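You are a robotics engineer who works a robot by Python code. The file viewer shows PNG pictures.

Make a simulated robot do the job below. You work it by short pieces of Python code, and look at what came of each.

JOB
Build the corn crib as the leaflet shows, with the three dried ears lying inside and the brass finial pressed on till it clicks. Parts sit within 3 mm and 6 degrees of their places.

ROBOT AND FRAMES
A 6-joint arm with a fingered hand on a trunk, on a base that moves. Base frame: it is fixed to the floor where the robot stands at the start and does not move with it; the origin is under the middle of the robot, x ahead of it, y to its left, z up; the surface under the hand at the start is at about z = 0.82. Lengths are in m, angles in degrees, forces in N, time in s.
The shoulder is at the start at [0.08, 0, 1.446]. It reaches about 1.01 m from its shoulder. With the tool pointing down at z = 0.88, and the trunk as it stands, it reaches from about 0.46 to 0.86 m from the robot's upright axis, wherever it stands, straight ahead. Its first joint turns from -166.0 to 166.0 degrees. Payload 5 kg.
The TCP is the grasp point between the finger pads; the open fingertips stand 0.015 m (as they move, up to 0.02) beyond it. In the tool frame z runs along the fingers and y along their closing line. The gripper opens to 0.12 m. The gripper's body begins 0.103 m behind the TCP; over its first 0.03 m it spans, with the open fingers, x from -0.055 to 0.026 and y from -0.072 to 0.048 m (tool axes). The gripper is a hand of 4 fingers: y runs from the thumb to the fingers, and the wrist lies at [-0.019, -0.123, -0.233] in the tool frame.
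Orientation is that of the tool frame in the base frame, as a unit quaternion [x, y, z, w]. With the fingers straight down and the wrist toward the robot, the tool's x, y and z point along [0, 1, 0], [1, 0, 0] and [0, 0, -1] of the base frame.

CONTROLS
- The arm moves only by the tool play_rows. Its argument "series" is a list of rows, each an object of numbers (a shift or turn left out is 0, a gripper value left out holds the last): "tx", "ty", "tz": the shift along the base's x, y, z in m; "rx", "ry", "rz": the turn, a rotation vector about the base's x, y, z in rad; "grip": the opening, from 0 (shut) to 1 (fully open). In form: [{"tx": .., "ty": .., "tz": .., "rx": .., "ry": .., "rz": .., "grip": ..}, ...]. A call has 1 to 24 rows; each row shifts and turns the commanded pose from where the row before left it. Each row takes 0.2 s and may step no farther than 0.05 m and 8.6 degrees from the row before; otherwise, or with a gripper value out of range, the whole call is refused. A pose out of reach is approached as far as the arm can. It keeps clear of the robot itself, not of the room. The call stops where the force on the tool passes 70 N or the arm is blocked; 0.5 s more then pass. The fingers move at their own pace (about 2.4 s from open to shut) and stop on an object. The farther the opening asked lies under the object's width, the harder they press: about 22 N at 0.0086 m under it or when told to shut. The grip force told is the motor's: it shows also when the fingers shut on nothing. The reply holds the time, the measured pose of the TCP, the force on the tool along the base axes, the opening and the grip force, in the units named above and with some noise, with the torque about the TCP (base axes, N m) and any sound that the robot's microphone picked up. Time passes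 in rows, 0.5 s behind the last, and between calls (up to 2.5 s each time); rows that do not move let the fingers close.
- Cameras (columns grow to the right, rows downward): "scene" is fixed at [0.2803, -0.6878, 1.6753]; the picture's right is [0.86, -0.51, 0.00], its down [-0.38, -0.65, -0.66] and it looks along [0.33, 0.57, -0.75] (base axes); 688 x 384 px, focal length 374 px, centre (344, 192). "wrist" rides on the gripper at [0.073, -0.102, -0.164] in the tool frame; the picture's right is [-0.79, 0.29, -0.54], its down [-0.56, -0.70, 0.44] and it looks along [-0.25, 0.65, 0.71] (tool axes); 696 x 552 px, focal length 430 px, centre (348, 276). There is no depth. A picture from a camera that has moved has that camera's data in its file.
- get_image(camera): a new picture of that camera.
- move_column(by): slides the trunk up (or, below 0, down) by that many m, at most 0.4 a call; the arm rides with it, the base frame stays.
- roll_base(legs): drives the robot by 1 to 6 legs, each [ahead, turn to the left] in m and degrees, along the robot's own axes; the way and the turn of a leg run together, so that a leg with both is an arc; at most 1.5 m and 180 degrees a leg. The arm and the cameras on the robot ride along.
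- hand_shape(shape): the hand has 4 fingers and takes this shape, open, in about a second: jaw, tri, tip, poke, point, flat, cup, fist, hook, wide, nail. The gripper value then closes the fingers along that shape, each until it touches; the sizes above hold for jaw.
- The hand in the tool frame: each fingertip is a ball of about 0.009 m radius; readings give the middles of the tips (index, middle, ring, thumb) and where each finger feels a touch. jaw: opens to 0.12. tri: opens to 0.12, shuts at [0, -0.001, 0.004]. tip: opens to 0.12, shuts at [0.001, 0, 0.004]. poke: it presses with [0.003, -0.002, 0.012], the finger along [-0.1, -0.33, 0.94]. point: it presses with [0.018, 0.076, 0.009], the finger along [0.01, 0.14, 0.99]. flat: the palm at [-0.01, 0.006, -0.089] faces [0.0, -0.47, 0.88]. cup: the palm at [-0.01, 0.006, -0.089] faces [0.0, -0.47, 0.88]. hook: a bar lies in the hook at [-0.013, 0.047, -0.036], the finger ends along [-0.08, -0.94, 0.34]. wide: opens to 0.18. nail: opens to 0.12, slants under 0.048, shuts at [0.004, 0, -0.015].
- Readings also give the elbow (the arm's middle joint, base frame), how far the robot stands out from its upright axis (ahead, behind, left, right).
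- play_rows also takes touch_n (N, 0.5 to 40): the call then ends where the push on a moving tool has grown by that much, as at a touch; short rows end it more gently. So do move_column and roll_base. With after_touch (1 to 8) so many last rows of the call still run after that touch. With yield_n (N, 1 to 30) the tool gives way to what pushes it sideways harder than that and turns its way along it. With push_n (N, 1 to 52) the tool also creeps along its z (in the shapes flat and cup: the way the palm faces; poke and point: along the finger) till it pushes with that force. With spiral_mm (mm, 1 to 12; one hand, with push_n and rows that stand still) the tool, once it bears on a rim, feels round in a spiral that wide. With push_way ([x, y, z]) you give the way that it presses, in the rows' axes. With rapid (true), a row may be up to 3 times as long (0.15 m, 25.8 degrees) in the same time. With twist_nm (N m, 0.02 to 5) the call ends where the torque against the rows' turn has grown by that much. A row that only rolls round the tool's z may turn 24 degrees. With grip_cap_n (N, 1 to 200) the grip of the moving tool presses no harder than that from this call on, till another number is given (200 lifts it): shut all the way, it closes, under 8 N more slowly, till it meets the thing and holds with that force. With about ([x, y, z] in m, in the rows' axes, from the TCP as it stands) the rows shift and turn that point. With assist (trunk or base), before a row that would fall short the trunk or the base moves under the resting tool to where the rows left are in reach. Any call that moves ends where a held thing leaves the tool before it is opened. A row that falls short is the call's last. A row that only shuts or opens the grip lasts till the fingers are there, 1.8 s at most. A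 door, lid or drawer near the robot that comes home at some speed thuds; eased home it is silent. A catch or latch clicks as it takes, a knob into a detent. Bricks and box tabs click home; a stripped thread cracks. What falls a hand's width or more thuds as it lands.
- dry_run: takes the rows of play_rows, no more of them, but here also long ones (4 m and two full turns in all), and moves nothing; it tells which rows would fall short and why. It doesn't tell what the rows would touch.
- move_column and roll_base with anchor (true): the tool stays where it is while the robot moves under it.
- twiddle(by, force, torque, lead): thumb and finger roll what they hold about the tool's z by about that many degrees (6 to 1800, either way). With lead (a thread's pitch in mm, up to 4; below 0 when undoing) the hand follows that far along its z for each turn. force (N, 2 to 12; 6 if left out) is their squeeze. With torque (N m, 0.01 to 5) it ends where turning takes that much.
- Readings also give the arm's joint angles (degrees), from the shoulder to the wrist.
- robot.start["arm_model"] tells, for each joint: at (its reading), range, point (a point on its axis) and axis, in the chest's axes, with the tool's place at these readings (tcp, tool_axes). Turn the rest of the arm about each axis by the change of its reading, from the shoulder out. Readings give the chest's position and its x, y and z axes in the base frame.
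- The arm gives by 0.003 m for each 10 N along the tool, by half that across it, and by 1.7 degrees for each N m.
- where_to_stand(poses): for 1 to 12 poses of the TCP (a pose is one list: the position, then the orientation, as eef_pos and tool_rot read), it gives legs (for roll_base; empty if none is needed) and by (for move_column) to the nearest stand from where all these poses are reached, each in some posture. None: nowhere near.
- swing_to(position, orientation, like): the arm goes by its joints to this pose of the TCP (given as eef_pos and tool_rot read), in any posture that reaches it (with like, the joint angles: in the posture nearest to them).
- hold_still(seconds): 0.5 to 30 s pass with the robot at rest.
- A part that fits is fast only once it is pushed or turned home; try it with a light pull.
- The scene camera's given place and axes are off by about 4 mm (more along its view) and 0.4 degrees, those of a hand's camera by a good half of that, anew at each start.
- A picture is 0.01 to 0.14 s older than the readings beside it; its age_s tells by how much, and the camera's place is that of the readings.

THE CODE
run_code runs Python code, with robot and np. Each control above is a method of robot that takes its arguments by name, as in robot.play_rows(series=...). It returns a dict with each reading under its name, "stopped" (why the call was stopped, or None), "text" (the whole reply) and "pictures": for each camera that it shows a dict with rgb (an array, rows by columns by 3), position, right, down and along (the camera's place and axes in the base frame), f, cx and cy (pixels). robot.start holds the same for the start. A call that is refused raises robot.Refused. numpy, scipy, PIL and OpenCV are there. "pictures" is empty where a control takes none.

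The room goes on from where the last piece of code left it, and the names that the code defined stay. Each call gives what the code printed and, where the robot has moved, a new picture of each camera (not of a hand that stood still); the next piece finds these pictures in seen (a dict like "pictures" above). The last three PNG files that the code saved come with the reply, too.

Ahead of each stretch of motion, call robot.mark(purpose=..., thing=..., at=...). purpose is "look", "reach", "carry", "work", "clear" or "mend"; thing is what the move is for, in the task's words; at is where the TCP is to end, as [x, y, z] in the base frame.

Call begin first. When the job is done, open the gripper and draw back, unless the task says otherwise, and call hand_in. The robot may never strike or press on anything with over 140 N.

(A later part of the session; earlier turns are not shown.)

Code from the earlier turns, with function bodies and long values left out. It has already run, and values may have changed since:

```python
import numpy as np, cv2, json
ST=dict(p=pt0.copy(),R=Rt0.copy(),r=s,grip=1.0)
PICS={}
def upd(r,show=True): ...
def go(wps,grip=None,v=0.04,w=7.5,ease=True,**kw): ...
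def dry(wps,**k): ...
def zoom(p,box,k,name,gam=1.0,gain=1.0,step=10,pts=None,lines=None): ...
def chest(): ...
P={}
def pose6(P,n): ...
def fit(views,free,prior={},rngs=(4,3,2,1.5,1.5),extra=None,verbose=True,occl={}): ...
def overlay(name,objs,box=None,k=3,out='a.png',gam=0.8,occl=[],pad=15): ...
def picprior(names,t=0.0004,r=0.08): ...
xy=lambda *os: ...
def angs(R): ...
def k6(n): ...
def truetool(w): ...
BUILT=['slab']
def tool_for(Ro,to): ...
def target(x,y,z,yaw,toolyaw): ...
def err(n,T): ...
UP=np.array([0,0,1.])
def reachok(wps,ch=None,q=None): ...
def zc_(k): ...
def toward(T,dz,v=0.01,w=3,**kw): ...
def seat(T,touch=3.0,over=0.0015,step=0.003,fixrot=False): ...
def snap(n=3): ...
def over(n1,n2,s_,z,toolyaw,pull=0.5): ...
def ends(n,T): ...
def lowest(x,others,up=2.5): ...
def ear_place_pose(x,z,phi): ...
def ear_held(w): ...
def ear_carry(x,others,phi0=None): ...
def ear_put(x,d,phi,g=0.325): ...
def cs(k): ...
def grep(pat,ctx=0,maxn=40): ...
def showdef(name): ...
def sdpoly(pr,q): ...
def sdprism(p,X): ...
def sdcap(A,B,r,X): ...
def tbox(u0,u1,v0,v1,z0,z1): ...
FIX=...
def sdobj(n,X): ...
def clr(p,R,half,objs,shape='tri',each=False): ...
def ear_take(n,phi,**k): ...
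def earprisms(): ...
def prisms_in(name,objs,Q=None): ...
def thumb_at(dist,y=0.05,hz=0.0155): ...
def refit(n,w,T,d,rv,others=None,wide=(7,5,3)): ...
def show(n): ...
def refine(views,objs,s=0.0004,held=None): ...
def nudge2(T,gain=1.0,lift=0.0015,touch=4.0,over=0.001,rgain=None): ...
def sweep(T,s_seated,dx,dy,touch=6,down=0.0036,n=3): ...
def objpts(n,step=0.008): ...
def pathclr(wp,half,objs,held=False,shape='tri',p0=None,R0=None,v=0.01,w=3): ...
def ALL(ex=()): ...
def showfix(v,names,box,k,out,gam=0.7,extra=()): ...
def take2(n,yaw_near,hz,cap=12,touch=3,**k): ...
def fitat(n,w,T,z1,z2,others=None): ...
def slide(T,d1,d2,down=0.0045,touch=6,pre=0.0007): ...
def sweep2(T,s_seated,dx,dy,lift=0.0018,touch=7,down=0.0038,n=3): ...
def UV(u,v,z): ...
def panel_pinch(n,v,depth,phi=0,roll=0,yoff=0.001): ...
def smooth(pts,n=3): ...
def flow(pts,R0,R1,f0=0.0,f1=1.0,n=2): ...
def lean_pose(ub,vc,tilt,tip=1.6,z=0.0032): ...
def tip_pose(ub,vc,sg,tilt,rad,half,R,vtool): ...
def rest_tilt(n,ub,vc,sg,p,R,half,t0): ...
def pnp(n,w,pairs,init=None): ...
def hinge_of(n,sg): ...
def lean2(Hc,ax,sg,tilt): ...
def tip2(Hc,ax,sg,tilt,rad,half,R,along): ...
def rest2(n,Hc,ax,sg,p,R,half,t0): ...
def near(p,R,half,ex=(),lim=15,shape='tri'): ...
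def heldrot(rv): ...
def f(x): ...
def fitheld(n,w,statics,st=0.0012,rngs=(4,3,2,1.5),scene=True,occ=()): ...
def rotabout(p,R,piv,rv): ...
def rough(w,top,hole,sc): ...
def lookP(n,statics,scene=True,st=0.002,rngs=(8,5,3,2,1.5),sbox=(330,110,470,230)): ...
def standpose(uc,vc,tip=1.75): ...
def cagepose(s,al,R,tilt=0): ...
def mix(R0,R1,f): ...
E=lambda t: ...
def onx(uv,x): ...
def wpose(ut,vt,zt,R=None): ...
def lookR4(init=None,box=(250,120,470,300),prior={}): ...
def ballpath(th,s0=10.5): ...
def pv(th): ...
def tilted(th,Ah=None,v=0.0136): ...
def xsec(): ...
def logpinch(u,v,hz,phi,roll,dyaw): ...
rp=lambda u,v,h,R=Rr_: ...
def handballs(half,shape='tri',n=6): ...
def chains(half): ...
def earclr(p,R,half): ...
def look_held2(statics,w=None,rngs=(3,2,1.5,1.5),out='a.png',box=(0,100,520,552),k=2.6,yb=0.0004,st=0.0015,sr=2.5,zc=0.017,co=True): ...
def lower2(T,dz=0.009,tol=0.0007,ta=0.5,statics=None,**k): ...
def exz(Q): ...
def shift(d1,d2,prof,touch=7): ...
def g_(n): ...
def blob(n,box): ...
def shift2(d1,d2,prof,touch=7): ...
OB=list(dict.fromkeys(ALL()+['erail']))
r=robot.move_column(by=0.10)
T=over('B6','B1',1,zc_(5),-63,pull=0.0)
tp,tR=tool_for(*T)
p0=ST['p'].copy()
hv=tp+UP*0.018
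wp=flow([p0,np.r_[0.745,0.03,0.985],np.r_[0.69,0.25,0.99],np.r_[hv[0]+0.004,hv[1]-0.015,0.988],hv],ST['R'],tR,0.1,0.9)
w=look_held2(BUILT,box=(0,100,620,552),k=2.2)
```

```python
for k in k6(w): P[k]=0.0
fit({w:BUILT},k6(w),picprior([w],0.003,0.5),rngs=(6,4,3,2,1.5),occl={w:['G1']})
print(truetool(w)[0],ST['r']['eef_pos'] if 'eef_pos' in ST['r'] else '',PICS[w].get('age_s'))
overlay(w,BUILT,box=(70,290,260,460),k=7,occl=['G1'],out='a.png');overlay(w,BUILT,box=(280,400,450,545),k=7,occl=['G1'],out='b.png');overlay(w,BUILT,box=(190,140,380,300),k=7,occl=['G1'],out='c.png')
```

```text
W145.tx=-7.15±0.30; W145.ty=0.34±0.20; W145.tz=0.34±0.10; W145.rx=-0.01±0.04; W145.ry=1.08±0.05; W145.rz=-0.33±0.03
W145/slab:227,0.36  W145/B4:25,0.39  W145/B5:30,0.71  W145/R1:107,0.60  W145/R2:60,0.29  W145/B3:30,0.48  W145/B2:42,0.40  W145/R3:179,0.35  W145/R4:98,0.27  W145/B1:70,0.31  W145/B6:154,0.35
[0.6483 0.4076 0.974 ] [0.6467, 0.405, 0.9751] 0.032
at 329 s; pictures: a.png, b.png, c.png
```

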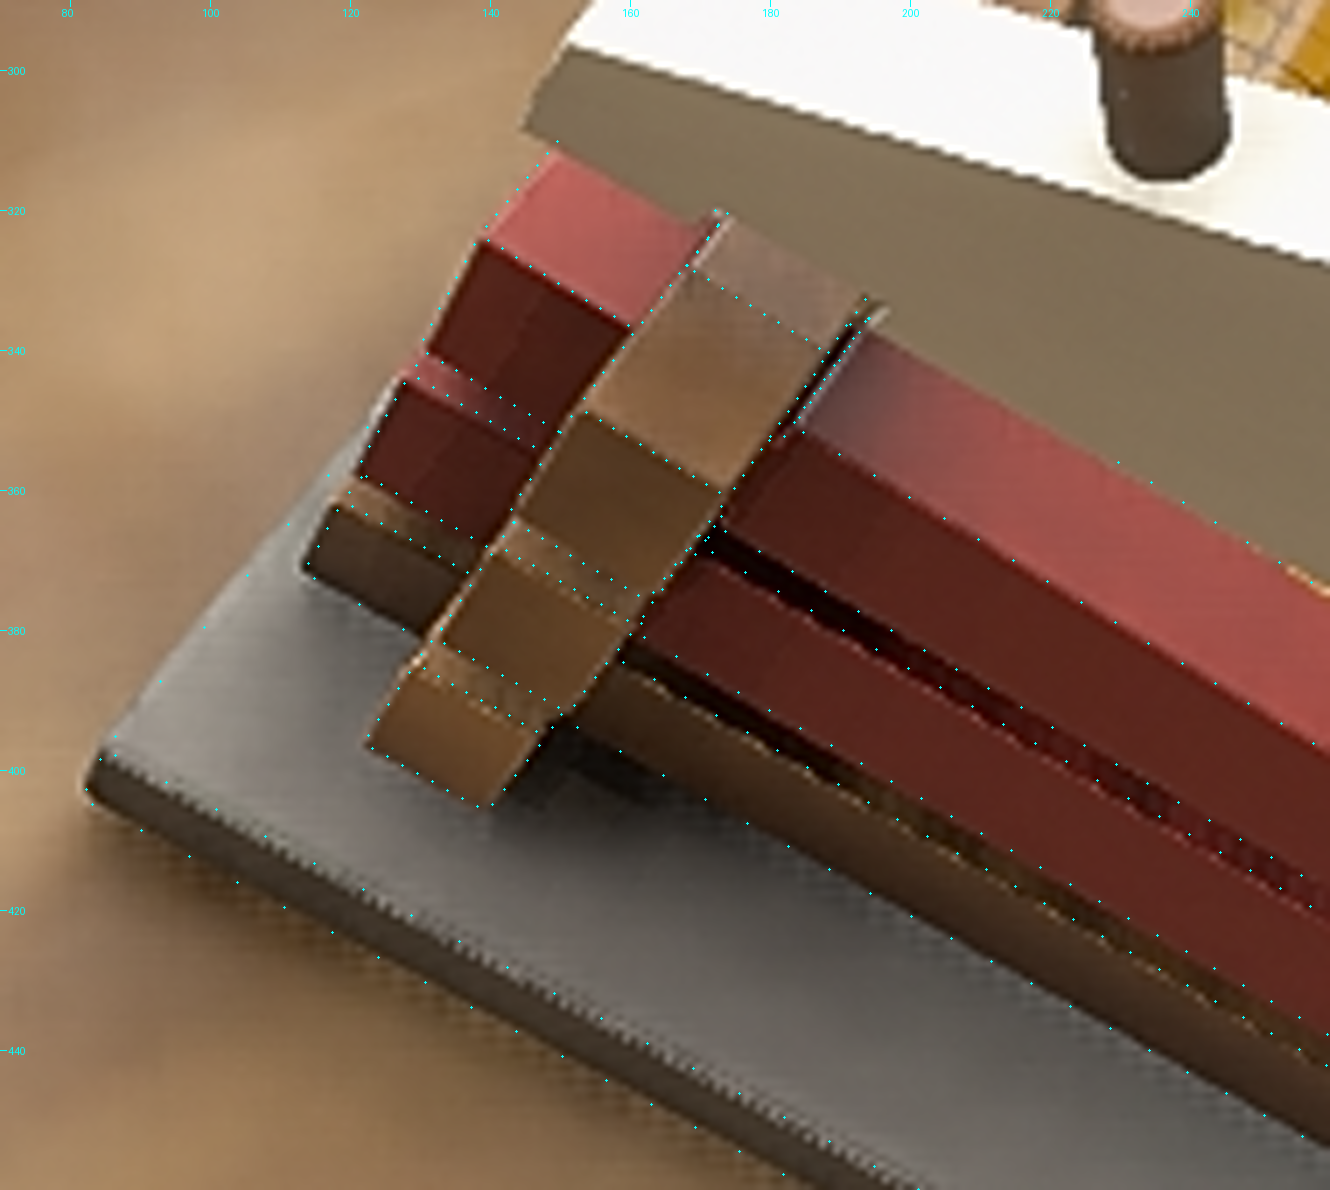

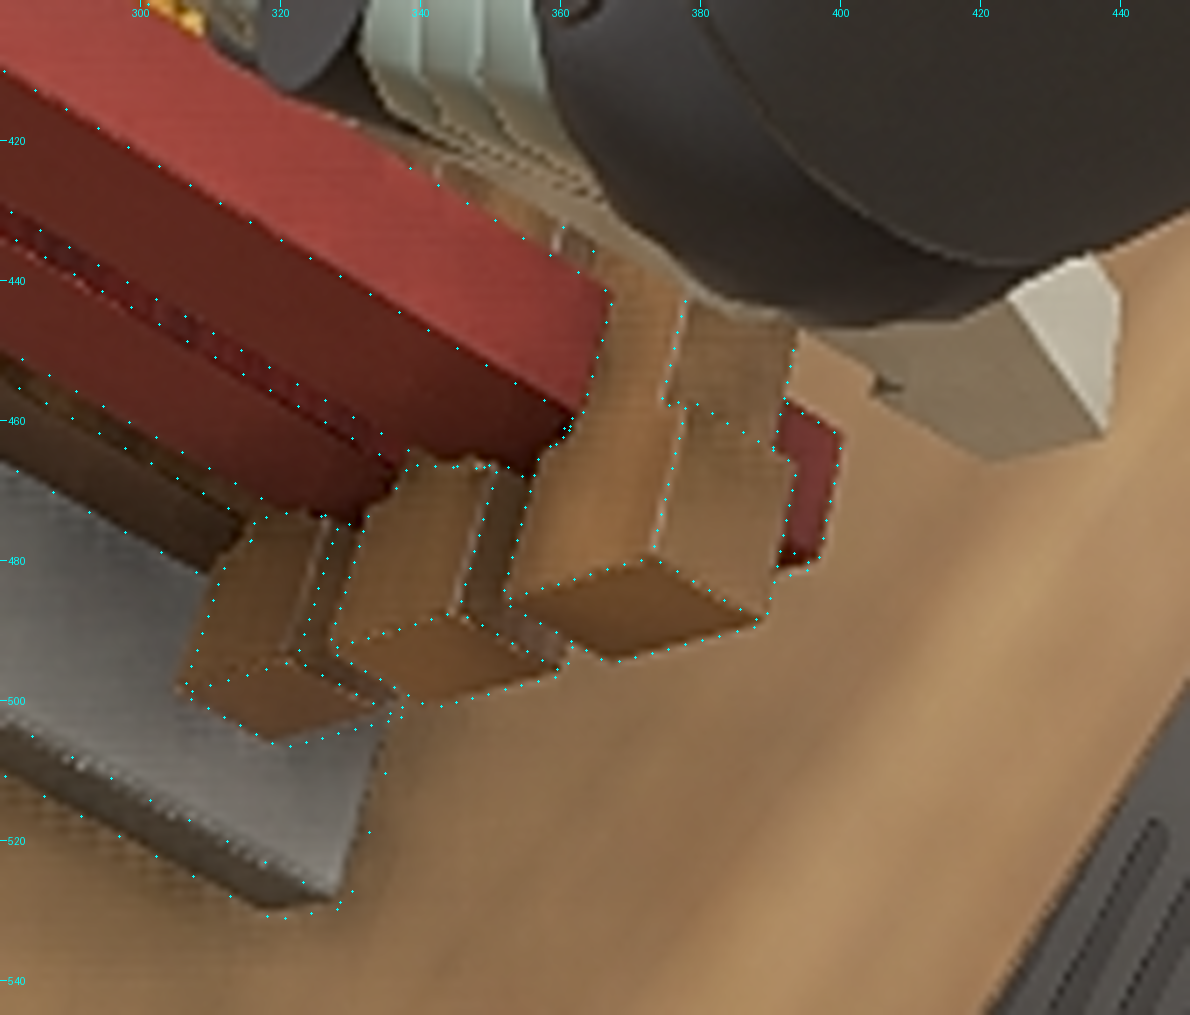

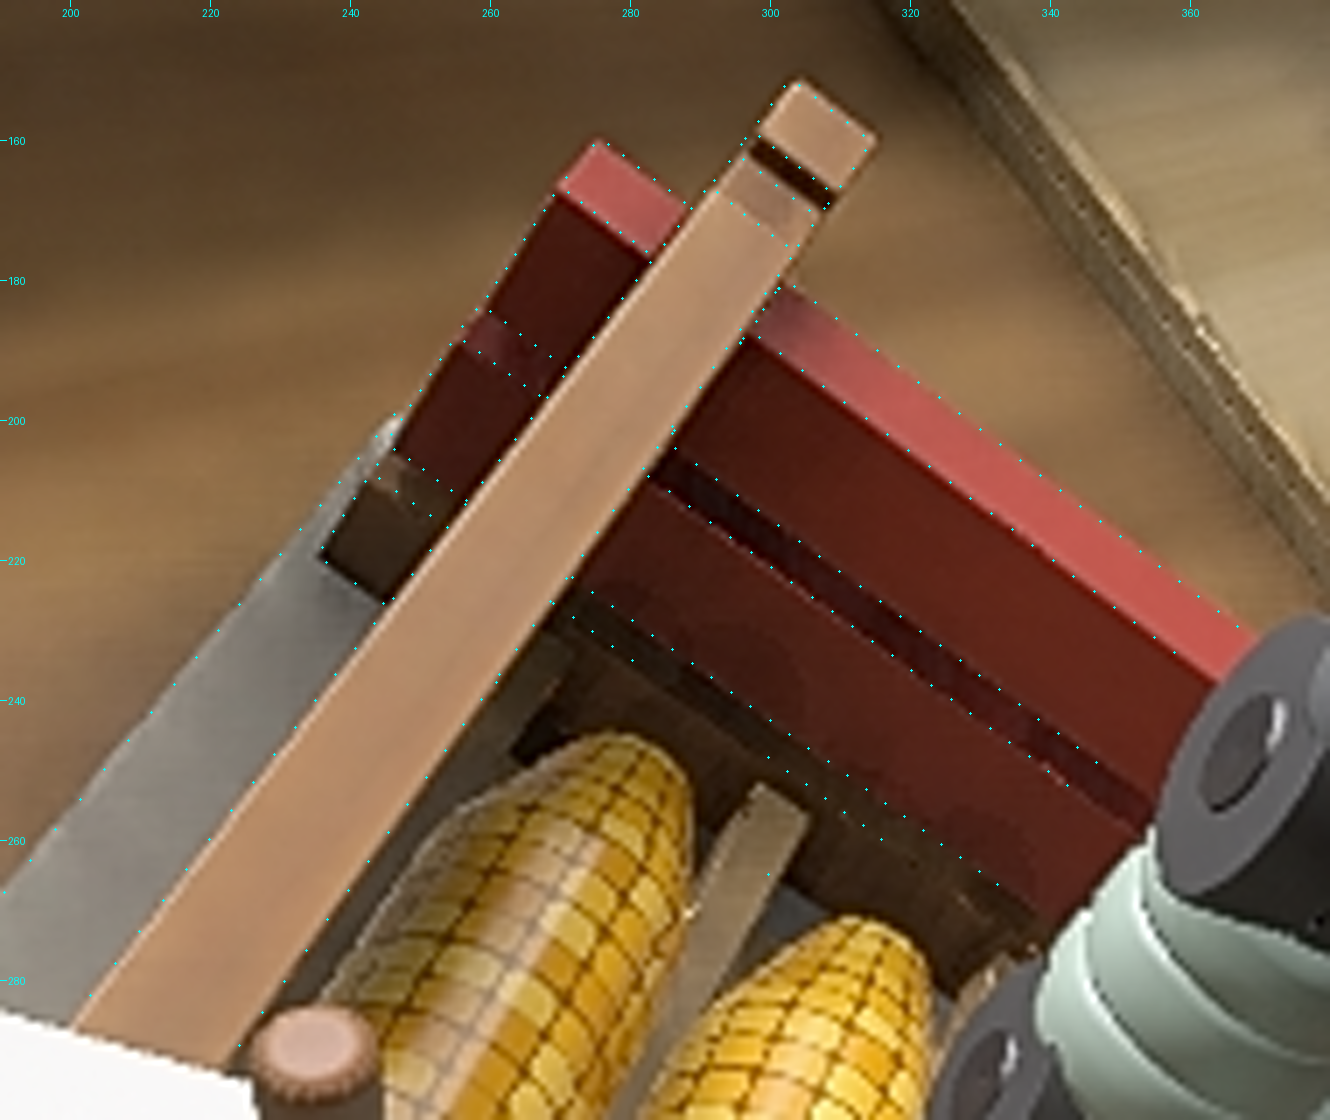

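```python
showdef('show');showdef('notch');showdef('picprior');showdef('fit')
for k in range(128,146):
    n='W%d'%k
    if n in PICS: print(n,truetool(n)[0].round(3),angs(truetool(n)[1]).round(0),[round(P.get(x,0)*(1000 if '.t' in x else 1),2) for x in k6(n)])
```

```text
# show code94 def show(n):
    print(n,(notch(n,1)*1000).round(2),(notch(n,-1)*1000).round(2))

# notch code49 def notch(n,s_):
    R,t=pose6(P,n);c=P['cB'] if n[0]=='B' else P['cR'];Rs,ts=pose6(P,'slab');a=(t+R[:,0]*c-ts)@Rs;b=(t-R[:,0]*c-ts)@Rs
    k=1 if n[0]=='B' else 0
    return a if a[k]*s_>b[k]*s_ else b

# picprior code16 def picprior(names,t=0.0004,r=0.08): return {n+'.'+a:(0,t if a[0]=='t' else r) for n in names for a in('tx','ty','tz','rx','ry','rz')}

# fit code14 def fit(views,free,prior={},rngs=(4,3,2,1.5,1.5),extra=None,verbose=True,occl={}):
    """views: {pic:[objs]}; prior: {key:(mean,sigma)}"""
    for k in free: P.setdefault(k,0.0)
    scl=np.array([scale_of(k) for k in free]);x00=np.array([P[k] for k in free])/scl
    for rg in rngs:
        D=[]
        for v,objs in views.items():
            oc=prisms_in(v,list(objs)+list(occl.get(v,[])))
            for o in objs:
                idx,ts,q,T=samples(v,o,oc)
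                if len(idx)==0: continue
                m,N,ok,w=measure(v,q,T,rg if PICS[v]['cx']==348 else min(rg,2.5))
                if ok.any(): D.append((v,o,idx[ok],ts[ok],m[ok],N[ok],w[ok]))
        def parts(x):
            Q=dict(P);Q.update(zip(free,x*scl));Es={o:edges_of(OBJ[o](Q)) for o in {d[1] for d in D}};Cs={v:cam(v,Q) for v in views};out=[]
            for v,o,idx,ts,m,N,w in D:
                E=Es[o];X=E[idx,0]+(E[idx,1]-E[idx,0])*ts[:,None];out.append(((proj(Cs[v],X)-m)*N).sum(1))
            return Q,out
        x=np.array([P[k] for k in free])/scl
        for it in range(4):
            Q,out=parts(x);r0=np.concatenate(out);w=np.concatenate([d[6] for d in D])
            sw=np.sqrt(w/(1+(r0/max(0.4,rg*0.25))**2))/0.8
            def f(x):
                Q,out=parts(x);e=[(Q[k]-a)/b for k,(a,b) in prior.items() if k in Q]
                return np.r_[np.concatenate(out)*sw,e,(x-x00)/30,extra(Q) if extra else []]
            F=f(x)
            if it%2==0 or True: J=np.stack([(f(x+np.eye(len(x))[i]*0.01)-F)/0.01 for i in range(len(x))],1)
            H=J.T@J;dx=-np.linalg.solve(H+1e-6*np.eye(len(x)),J.T@F);x=x+dx
            if abs(dx).max()<0.03: break
        P.update(zip(free,(x*scl).tolist()))
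    sg=np.sqrt(np.diag(np.linalg.inv(H)));Q,out=parts(x)
    if verbose:
        print('; '.join(f"{k}={P[k]*(1000 if s_==0.001 else 1):.{3 if s_==0.01 else 2}f}±{g:.2f}" for k,s_,g in zip(free,scl,sg)))
        print('  '.join(f"{d[0]}/{d[1]}:{len(o)},{np.median(abs(o)):.2f}" for d,o in zip(D,out)))

W128 [0.632 0.275 0.926] [24.  1. -0.] [0.42, 0.31, 1.31, -0.04, -0.16, 0.05]
W129 [0.632 0.275 0.956] [24.  1. -0.] [-1.04, 0.35, 0.85, 0.02, -0.07, -0.01]
W130 [ 0.815 -0.31   0.886] [-2. -0. 10.] [-0.28, -0.23, 0.01, 0.14, 0.02, 0.06]
W131 [ 0.816 -0.309  0.885] [-2. -0. 10.] [-0.25, -0.02, -0.11, 0.11, 0.03, 0.07]
W132 [ 0.83  -0.303  0.867] [-3. -1. 10.] [-0.37, 0.03, -0.31, 0.03, -0.04, 0.05]
W133 [ 0.831 -0.301  0.85 ] [-3. -1. 10.] [-0.0, -0.0, 0.0, 0.0, -0.0, 0.0]
W134 [0.766 0.311 0.952] [24. -3. 10.] [-0.64, 0.7, 0.88, 0.11, 0.05, 0.23]
W135 [0.763 0.312 0.935] [21. -3. 12.] [-0.96, 0.76, 0.96, 0.08, -0.1, 0.13]
W136 [0.766 0.311 0.935] [21. -3. 13.] [-0.24, 0.7, 1.34, 0.14, 0.02, 0.18]
W137 [0.765 0.31  0.932] [22. -3. 12.] [-0.96, 1.29, 2.06, 0.11, -0.05, 0.15]
W138 [0.765 0.311 0.93 ] [24. -3. 12.] [0.36, 1.48, 0.88, 0.09, -0.23, 0.27]
W139 [0.765 0.312 0.926] [24. -3. 12.] [-0.12, 1.33, 1.69, 0.09, -0.2, 0.25]
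W140 [0.765 0.312 0.924] [23. -3. 12.] [-0.59, -0.07, 1.08, -0.17, -0.0, -0.05]
W141 [0.764 0.312 0.955] [23. -3. 12.] [-1.62, 0.11, 0.57, 0.12, 0.19, 0.01]
W142 [ 0.776 -0.026  0.907] [-0.  0. -0.] [-0.7, -0.7, -0.38, 0.16, -0.14, 0.01]
W143 [ 0.778 -0.028  0.868] [-0.  0. -0.] [-0.43, -0.85, 0.4, 0.17, -0.07, -0.05]
W144 [ 0.777 -0.029  0.967] [-0.  0. -0.] [-0.55, -0.59, 0.17, 0.19, -0.13, -0.05]
W145 [0.648 0.408 0.974] [-65.  -4.   1.] [-7.15, 0.34, 0.34, -0.01, 1.08, -0.33]
at 329 s; pictures: none, as the robot has not moved
```

```python
Psave=dict(P)
for k in k6(w): P[k]=0.0
LOGS=['B4','B5','R1','R2','B3','B2','R3','R4','B1','B6']
for n in LOGS: show(n)
fit({w:BUILT},k6(w),picprior([w],0.001,0.15),rngs=(5,3,2),occl={w:['G1']},verbose=False)
V={w:BUILT,'W141':BUILT,'W129':[n for n in BUILT if n!='B6']}
pr={k:(P[k],0.0007 if k[-1]!='w' else 0.3) for k in xy(*LOGS)};pr.update({n+'.roll':(0,1.0) for n in LOGS});pr.update({n+'.z':(P[n+'.z'],0.0003) for n in LOGS})
fit(V,sum([k6(v) for v in V],[])+xy(*LOGS)+[n+'.roll' for n in LOGS]+[n+'.z' for n in LOGS],{**picprior(list(V),0.001,0.15),**pr},rngs=(3,2,1.5,1.5),occl={w:['G1']})
for n in LOGS: show(n)
```

```text
B4 [68.26 84.56 10.19] [ 68.37 -85.48  10.19]
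B5 [-68.17  85.09  10.19] [-68.18 -84.95  10.19]
R1 [67.78 84.29 23.71] [-68.29  84.72  23.71]
R2 [ 67.94 -85.11  23.71] [-68.13 -84.98  23.71]
B3 [68.   84.22 37.22] [ 67.91 -85.82  37.22]
B2 [-68.1   85.05  37.22] [-68.64 -84.99  37.22]
R3 [68.02 84.76 50.74] [-68.05  85.57  50.74]
R4 [ 67.31 -85.68  50.74] [-68.76 -85.22  50.74]
B1 [-68.6   84.8   64.26] [-68.83 -85.25  64.26]
B6 [68.48 84.53 64.26] [ 67.77 -85.51  64.26]
W145.tx=-2.34±0.41; W145.ty=0.40±0.30; W145.tz=0.05±0.15; W145.rx=0.02±0.05; W145.ry=0.28±0.07; W145.rz=-0.01±0.04; W141.tx=-0.36±0.41; W141.ty=0.45±0.41; W141.tz=0.70±0.26; W141.rx=0.10±0.09; W141.ry=-0.05±0.08; W141.rz=0.14±0.05; W129.tx=-0.83±0.34; W129.ty=0.19±0.30; W129.tz=0.54±0.15; W129.rx=0.04±0.05; W129.ry=-0.11±0.06; W129.rz=-0.02±0.04; B4.x=746.00±0.25; B4.y=356.86±0.17; B4.yaw=114.13±0.09; B5.x=621.64±0.13; B5.y=301.38±0.14; B5.yaw=114.17±0.07; R1.x=648.80±0.11; R1.y=406.50±0.08; R1.yaw=24.03±0.05; R2.x=718.54±0.17; R2.y=251.57±0.12; R2.yaw=-155.91±0.09; B3.x=745.58±0.14; B3.y=356.25±0.12; B3.yaw=-65.87±0.07; B2.x=621.25±0.13; B2.y=301.23±0.13; B2.yaw=-65.84±0.07; R3.x=648.42±0.11; R3.y=406.34±0.08; R3.yaw=23.93±0.04; R4.x=718.23±0.16; R4.y=250.99±0.12; R4.yaw=-155.98±0.09; B1.x=620.70±0.13; B1.y=300.62±0.12; B1.yaw=-65.80±0.06; B6.x=745.51±0.11; B6.y=355.77±0.10; B6.yaw=-66.06±0.05; B4.roll=-0.37±0.62; B5.roll=0.05±0.28; R1.roll=0.44±0.21; R2.roll=-0.71±0.32; B3.roll=-0.28±0.28; B2.roll=0.28±0.27; R3.roll=0.28±0.16; R4.roll=-0.54±0.26; B1.roll=-0.93±0.26; B6.roll=-0.74±0.19; B4.z=848.45±0.22; B5.z=848.19±0.21; R1.z=861.99±0.14; R2.z=861.86±0.21; B3.z=875.61±0.16; B2.z=875.45±0.18; R3.z=889.51±0.11; R4.z=889.17±0.19; B1.z=903.12±0.15; B6.z=903.29±0.13
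W145/slab:221,0.18  W145/B4:25,0.20  W145/B5:34,0.43  W145/R1:110,0.13  W145/R2:59,0.22  W145/B3:26,0.33  W145/B2:45,0.33  W145/R3:162,0.16  W145/R4:107,0.13  W145/B1:70,0.24  W145/B6:220,0.13  W141/slab:115,0.49  W141/B4:47,0.21  W141/R1:68,0.33  W141/R2:68,0.16  W141/B3:92,0.13  W141/R3:128,0.11  W141/R4:92,0.10  W141/B6:187,0.20  W129/slab:233,0.26  W129/B4:39,0.40  W129/B5:97,0.11  W129/R1:111,0.17  W129/R2:41,0.15  W129/B3:113,0.19  W129/B2:86,0.10  W129/R3:236,0.18  W129/R4:37,0.22  W129/B1:184,0.15
B4 [68.38 84.71 10.19] [ 68.1  -85.33  10.19]
B5 [-67.86  85.13   9.93] [-68.01 -84.91   9.93]
R1 [68.   84.62 23.73] [-68.08  85.06  23.73]
R2 [ 68.03 -85.21  23.61] [-68.04 -84.91  23.61]
B3 [67.74 84.33 37.36] [ 67.47 -85.71  37.36]
B2 [-68.26  85.16  37.2 ] [-68.44 -84.88  37.2 ]
R3 [67.58 84.5  51.26] [-68.49  85.2   51.26]
R4 [ 67.52 -85.71  50.91] [-68.56 -85.22  50.91]
B1 [-69.07  84.83  64.86] [-69.14 -85.21  64.86]
B6 [67.76 83.92 65.04] [ 66.93 -86.12  65.04]
at 329 s; pictures: none, as the robot has not moved
```

```python
def topnotch(n,s_):
    R,t=pose6(P,n);Rs,ts=pose6(P,'slab');o=[(t+R@np.array([k*P['cB'],0,P['h']-P['nd']])-ts)@Rs for k in(1,-1)]
    return max(o,key=lambda a:a[1]*s_)
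def gtarget(s_):
    a,b=topnotch('B6',s_),topnotch('B1',s_);m=(a+b)/2;d=a-b;ang=np.degrees(np.arctan2(d[1],d[0]));print('top notches',a*1000,b*1000,round(ang,2))
    return target(m[0],m[1],m[2]-P['nd'],ang,-63)
w=look_held2(BUILT,w=w,co=False,out=None)
T=gtarget(1);err('G1',T);e=ends('G1',T);tp,tR=tool_for(*T);print(tp,angs(tR));reachok([(tp+UP*0.01,tR),(tp,tR)])
toward(T,0.0105)
w=look_held2(BUILT,box=(60,200,480,552),k=3.2);err('G1',T);e=ends('G1',T)
```

```text
W145.tx=-2.14±0.25; W145.ty=0.45±0.17; W145.tz=0.05±0.09; W145.rx=0.03±0.03; W145.ry=0.25±0.05; W145.rz=0.01±0.03; G1.x=648.72±0.16; G1.y=406.44±0.25; G1.z=934.80±0.47; G1.yaw=-153.08±0.22; G1.pitch=1.39±0.39; G1.roll=1.57±0.18
W145/slab:214,0.15  W145/B4:25,0.20  W145/B5:35,0.41  W145/R1:110,0.13  W145/R2:58,0.21  W145/B3:26,0.33  W145/B2:45,0.35  W145/R3:169,0.17  W145/R4:106,0.14  W145/B1:70,0.23  W145/B6:219,0.14  W145/G1:159,0.16
in hand [ 0.3713 -1.5361 40.3442] [178.48  -0.14 178.08]
pinch in part [ 0.3  0.6 36.2]
top notches [67.9831 83.917  82.479 ] [-68.7885  84.8294  82.3055] -0.38
G1 off target (slab axes) mm [ 0.26  0.45 18.08] deg [-1.54 -1.42  3.06]
ends [ 0.4 -3.2 16.4] [ 0.2  4.1 19.7]
[0.6484 0.4056 0.9571] [-67.68  -1.93  -0.09]
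ik err 0.0 qmin [ -50.   51.   30.  -35. -103.  116.] qmax [ -50.   52.   34.  -34. -101.  117.] end [ -50.   52.   30.  -34. -101.  117.]
t=329.9 p=[0.6492, 0.4036, 0.9685] F=[0.7, 0.3, 0.7] T=[-0.01, -0.03, -0.01] w=0.0056 gf=13.2 q=[-50.2, 50.0, 0.0, 35.5, -34.5, -103.4, 114.9] stop=None | touch: [[0.0113, 0.0057, 0.0047], [-0.0121, 0.0068, 0.0043], -, [-0.001, -0.0055, 0.0041]] ; joints allow a turn about the tool's z of: [0.0, -200.0]
W146 [0.649  0.4044 0.9686] [-67.71  -1.69  -0.23]
coarse (np.float64(0.0), np.float64(0.0), 0, 0) 9.65
in hand [ 0.3713 -1.5361 40.3442] [178.48  -0.14 178.08]
W146.tx=-1.59±0.23; W146.ty=1.11±0.16; W146.tz=0.12±0.09; W146.rx=0.11±0.03; W146.ry=0.18±0.04; W146.rz=0.01±0.03; G1.x=649.17±0.13; G1.y=405.26±0.25; G1.z=927.05±0.48; G1.yaw=-156.33±0.21; G1.pitch=-0.36±0.40; G1.roll=-0.16±0.18
W146/slab:218,0.17  W146/B4:96,0.52  W146/B5:38,0.49  W146/R1:107,0.19  W146/R2:72,0.18  W146/B3:107,0.55  W146/B2:43,0.35  W146/R3:148,0.23  W146/R4:103,0.11  W146/B1:64,0.27  W146/B6:160,0.22  W146/G1:162,0.18
in hand [ 0.3899 -1.486  40.5727] [178.58  -0.   177.97]
pinch in part [ 0.4  0.8 36.4]
G1 off target (slab axes) mm [ 0.19 -0.81 10.32] deg [ 0.17  0.36 -0.17]
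ends [ 0.2 -0.6 10.8] [ 0.2 -1.   9.9]
at 330 s; pictures: scene, wrist, a.png
```

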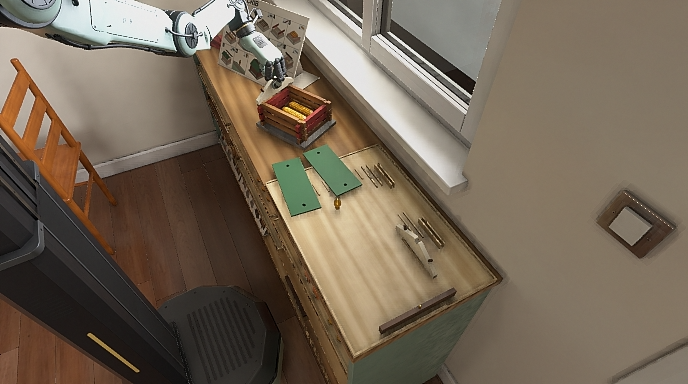

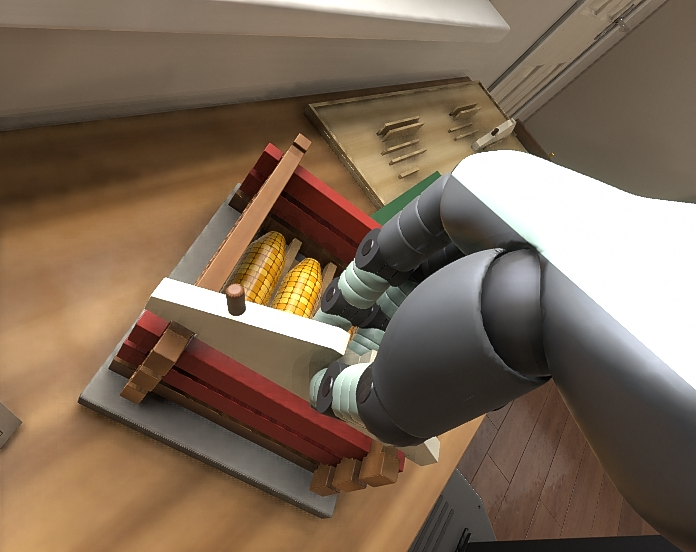

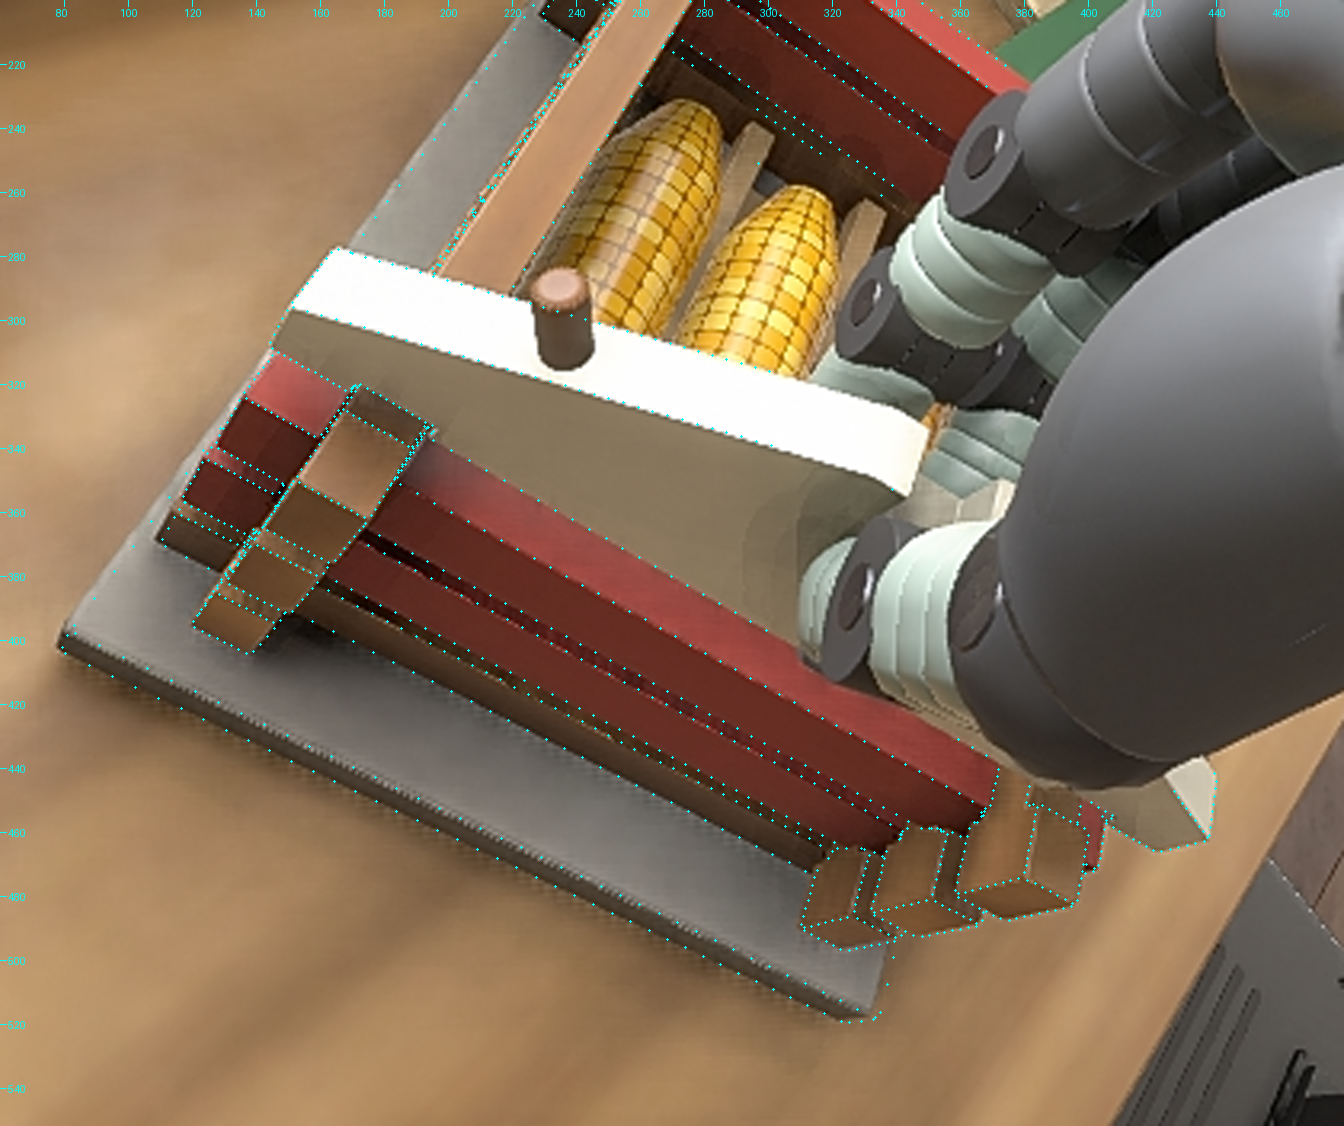

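```python
r=seat(T,touch=3.0,over=0.0015,step=0.003)
w=look_held2(BUILT,box=(60,200,480,552),k=3.2);err('G1',T);e=ends('G1',T)
```

```text
t=331.4 p=[0.6491, 0.4044, 0.9623] F=[-0.4, 0.1, 1.6] T=[0.03, -0.04, 0.02] w=0.0056 gf=13.0 q=[-50.3, 50.8, 0.0, 32.6, -34.2, -101.7, 116.2] stop=stopped in row 5: the force on the tool changed by as much as was asked; the commanded pose now lies on the row's line, as far along as the tool got | touch: [[0.0123, 0.006, 0.0052], [-0.0125, 0.0058, 0.0038], -, [0.0001, -0.0062, 0.004]] ; joints allow a turn about the tool's z of: [0.0, -200.0] ; stopped in row 5: the force on the tool changed by as much as was asked; the commanded pose now lies on the row's line, as far along as the tool got
W147 [0.6481 0.4058 0.9623] [-67.66  -1.74  -0.18]
coarse (np.float64(1.5), np.float64(-1.0), 0.001, 0) 9.08
in hand [ 0.7993 -1.4918 40.574 ] [-179.92    1.    177.94]
W147.tx=-1.67±0.22; W147.ty=0.86±0.17; W147.tz=0.69±0.09; W147.rx=0.02±0.03; W147.ry=0.12±0.04; W147.rz=-0.09±0.03; G1.x=648.67±0.12; G1.y=406.35±0.21; G1.z=920.48±0.40; G1.yaw=-157.47±0.18; G1.pitch=-0.60±0.33; G1.roll=0.09±0.18
W147/slab:217,0.24  W147/B4:101,0.62  W147/B5:38,0.48  W147/R1:110,0.17  W147/R2:72,0.24  W147/B3:111,0.50  W147/B2:46,0.31  W147/R3:141,0.30  W147/R4:105,0.10  W147/B1:53,0.47  W147/B6:161,0.20  W147/G1:169,0.14
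in hand [ 0.5922 -1.2322 40.287 ] [179.82   0.29 178.29]
pinch in part [ 0.8  0.5 36.1]
G1 off target (slab axes) mm [0.18 0.38 3.76] deg [-0.08  0.6  -1.31]
ends [0.2 1.9 4.5] [ 0.1 -1.2  3. ]
at 331 s; pictures: scene, wrist, a.png
```

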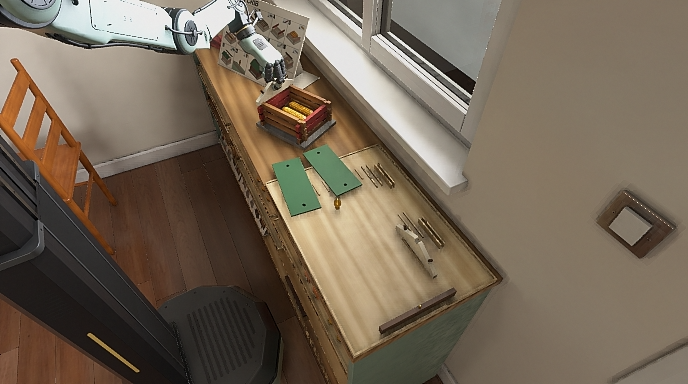

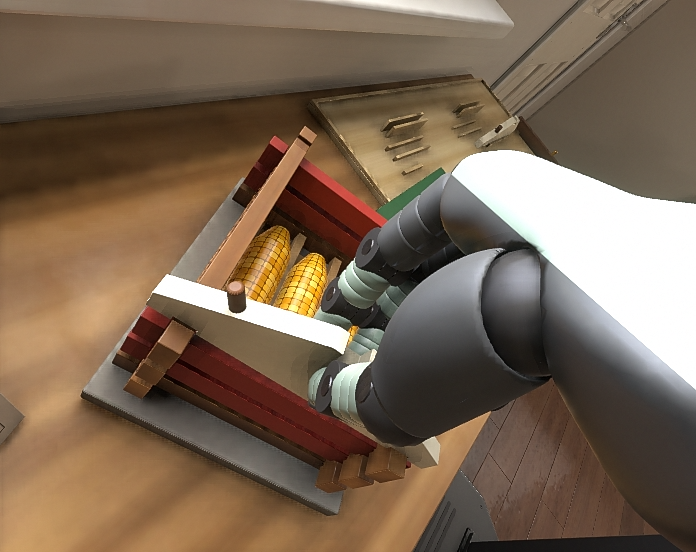

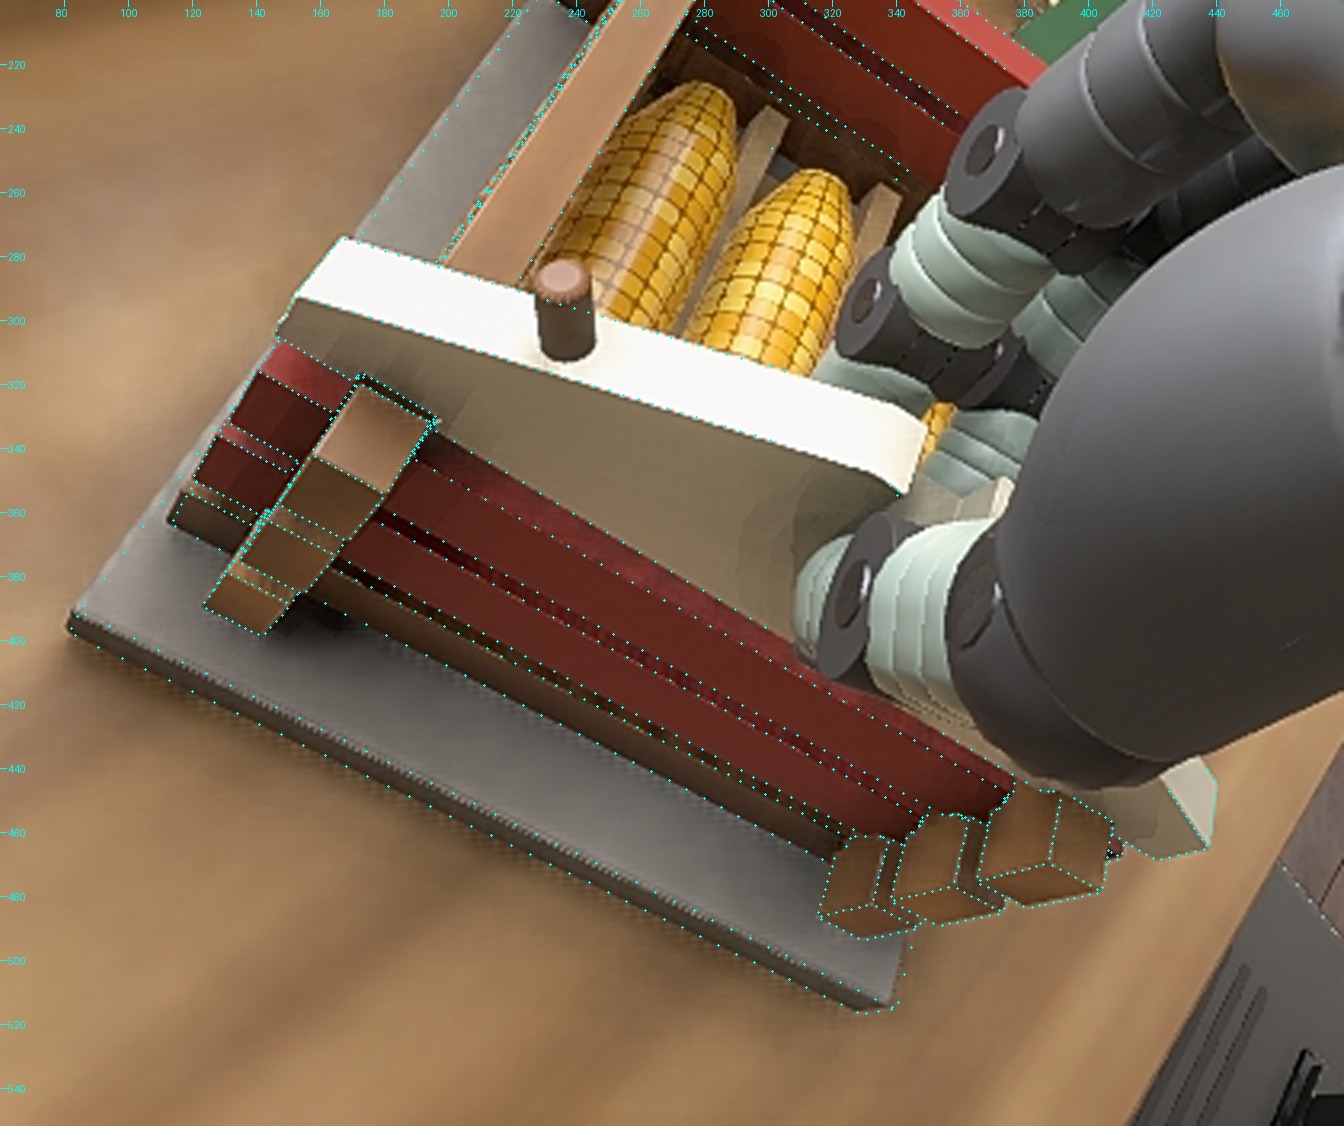

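```python
showdef('shift2');showdef('shift')
zoom(PICS[w],(140,280,230,370),12,'a.png',gam=0.7);overlay(w,BUILT+['G1'],box=(350,420,450,500),k=12,out='b.png')
```

```text
# shift2 code213 def shift2(d1,d2,prof,touch=7):
    """as shift; prof rows: (fraction, dz at +x end, dz at -x end) in mm"""
    n=HELD['n'];Ro,to=pose6(P,n);c=P['cR'] if n[0] in 'RG' and n!='RG' else P['cB'];Rs=pose6(P,'slab')[0];ps=[]
    for f,z1,z2 in prof:
        a,b=Rs@np.r_[np.array(d1)*f,z1]/1000,Rs@np.r_[np.array(d2)*f,z2]/1000
        M=Rot.from_rotvec(np.cross(Ro[:,0],(a-b)/2)/c).as_matrix();ps.append((to+M@(ST['p']-to)+(a+b)/2,M@ST['R']))
    return play(ps,touch_n=touch)

# shift code210 def shift(d1,d2,prof,touch=7):
    """move the +x end by d1, the -x end by d2 (slab mm); prof: (fraction, dz mm) per row"""
    n=HELD['n'];Ro,to=pose6(P,n);c=P['cR'] if n[0] in 'RG' and n!='RG' else P['cB'];Rs=pose6(P,'slab')[0]
    a,b=Rs@np.r_[d1,0]/1000,Rs@np.r_[d2,0]/1000;d=(a+b)/2;ang=np.degrees(np.cross(Ro[:,0],(a-b)/2)[2]/c);ps=[]
    for f,z in prof:
        M=Rz(ang*f);ps.append((to+M@(ST['p']-to)+d*f+UP*z/1000,M@ST['R']))
    return play(ps,touch_n=touch)
at 331 s; pictures: a.png, b.png
```

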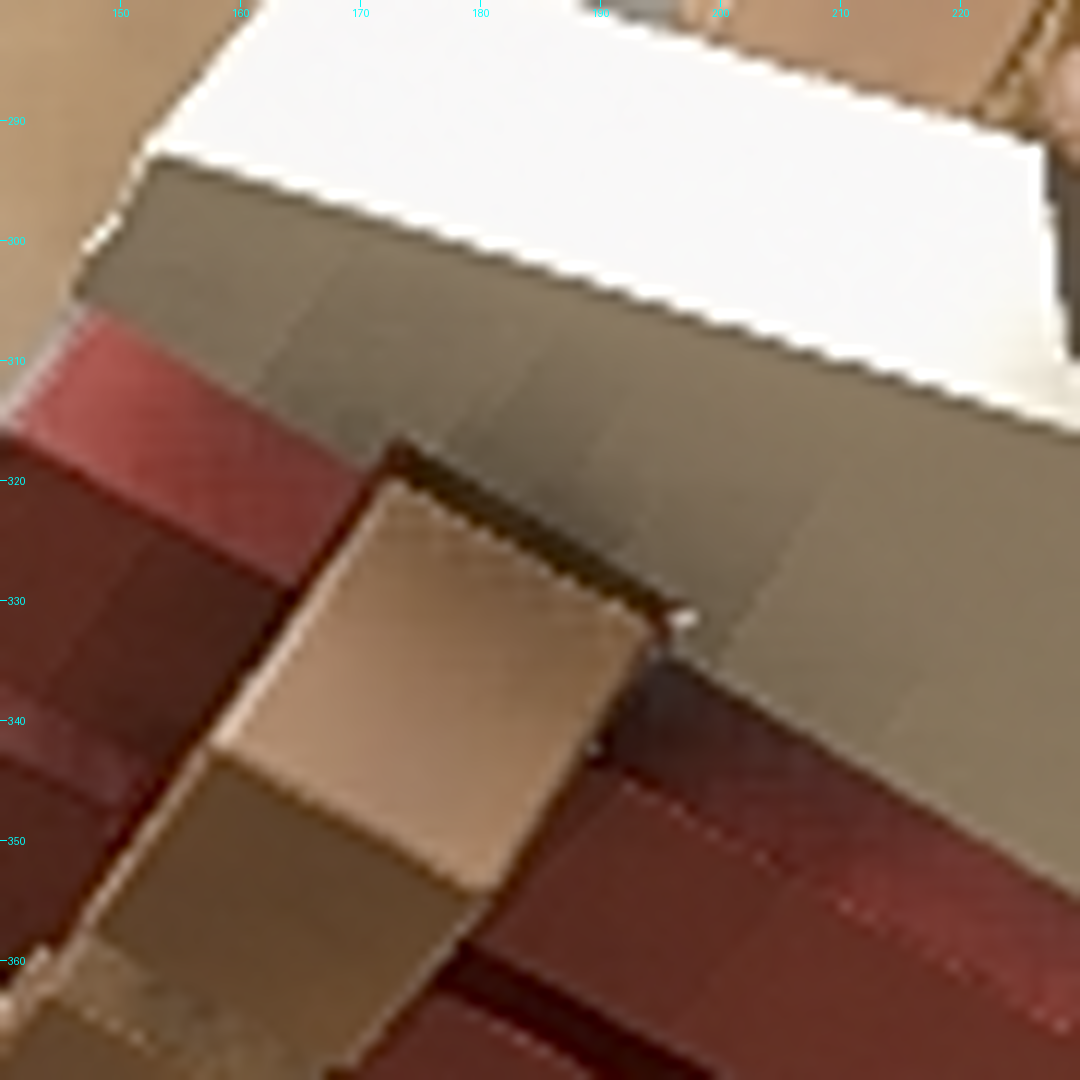

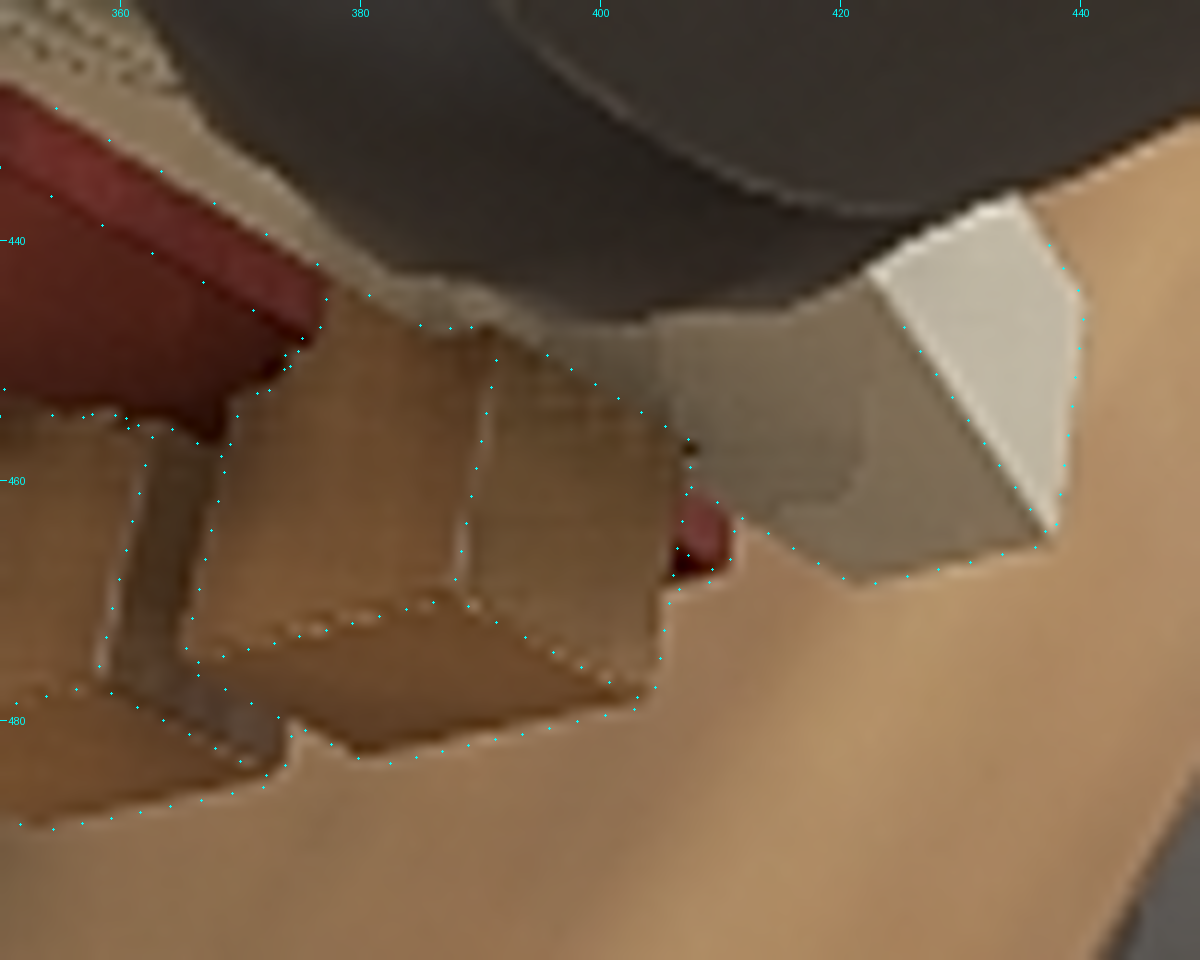

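```python
r=shift((0,-1.9),(0,1.3),[(0.4,0.3),(0.8,0.1),(1.1,-0.5),(1.35,-1.3),(1.4,-2.3),(1.25,-3.4),(1.15,-4.4)],touch=5)
w=look_held2(BUILT,box=(60,200,480,552),k=3.2);err('G1',T);e=ends('G1',T)
```

```text
t=333.0 p=[0.6497, 0.4045, 0.9578] F=[-0.4, 0.2, 1.7] T=[0.03, -0.03, 0.03] w=0.0056 gf=13.1 q=[-50.3, 49.4, 0.0, 34.7, -34.8, -101.3, 114.3] stop=None | touch: [[0.0122, 0.0053, 0.0054], [-0.0115, 0.0061, 0.0044], -, [0.0006, -0.0058, 0.004]] ; joints allow a turn about the tool's z of: [0.0, -200.0]
W148 [0.6493 0.4048 0.9583] [-65.91  -1.71  -0.21]
coarse (np.float64(0.5), np.float64(0.0), 0, 0) 9.16
in hand [ 0.603 -1.227 40.287] [-179.68    0.29  178.29]
W148.tx=-1.89±0.22; W148.ty=1.12±0.16; W148.tz=0.51±0.09; W148.rx=-0.01±0.03; W148.ry=0.25±0.04; W148.rz=-0.14±0.03; G1.x=649.21±0.14; G1.y=405.78±0.24; G1.z=916.84±0.46; G1.yaw=-156.02±0.21; G1.pitch=-0.42±0.40; G1.roll=-0.13±0.18
W148/slab:226,0.26  W148/B4:94,0.42  W148/B5:38,0.32  W148/R1:113,0.13  W148/R2:67,0.15  W148/B3:40,0.19  W148/B2:48,0.36  W148/R3:137,0.24  W148/R4:106,0.19  W148/B1:63,0.41  W148/B6:160,0.23  W148/G1:157,0.16
in hand [ 0.7358 -1.4836 40.023 ] [-179.92   -0.06  178.06]
pinch in part [ 0.7  0.6 35.9]
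G1 off target (slab axes) mm [ 0.45 -0.36  0.12] deg [0.13 0.42 0.15]
ends [ 0.4 -0.5  0.6] [ 0.4 -0.2 -0.4]
at 333 s; pictures: scene, wrist, a.png
```

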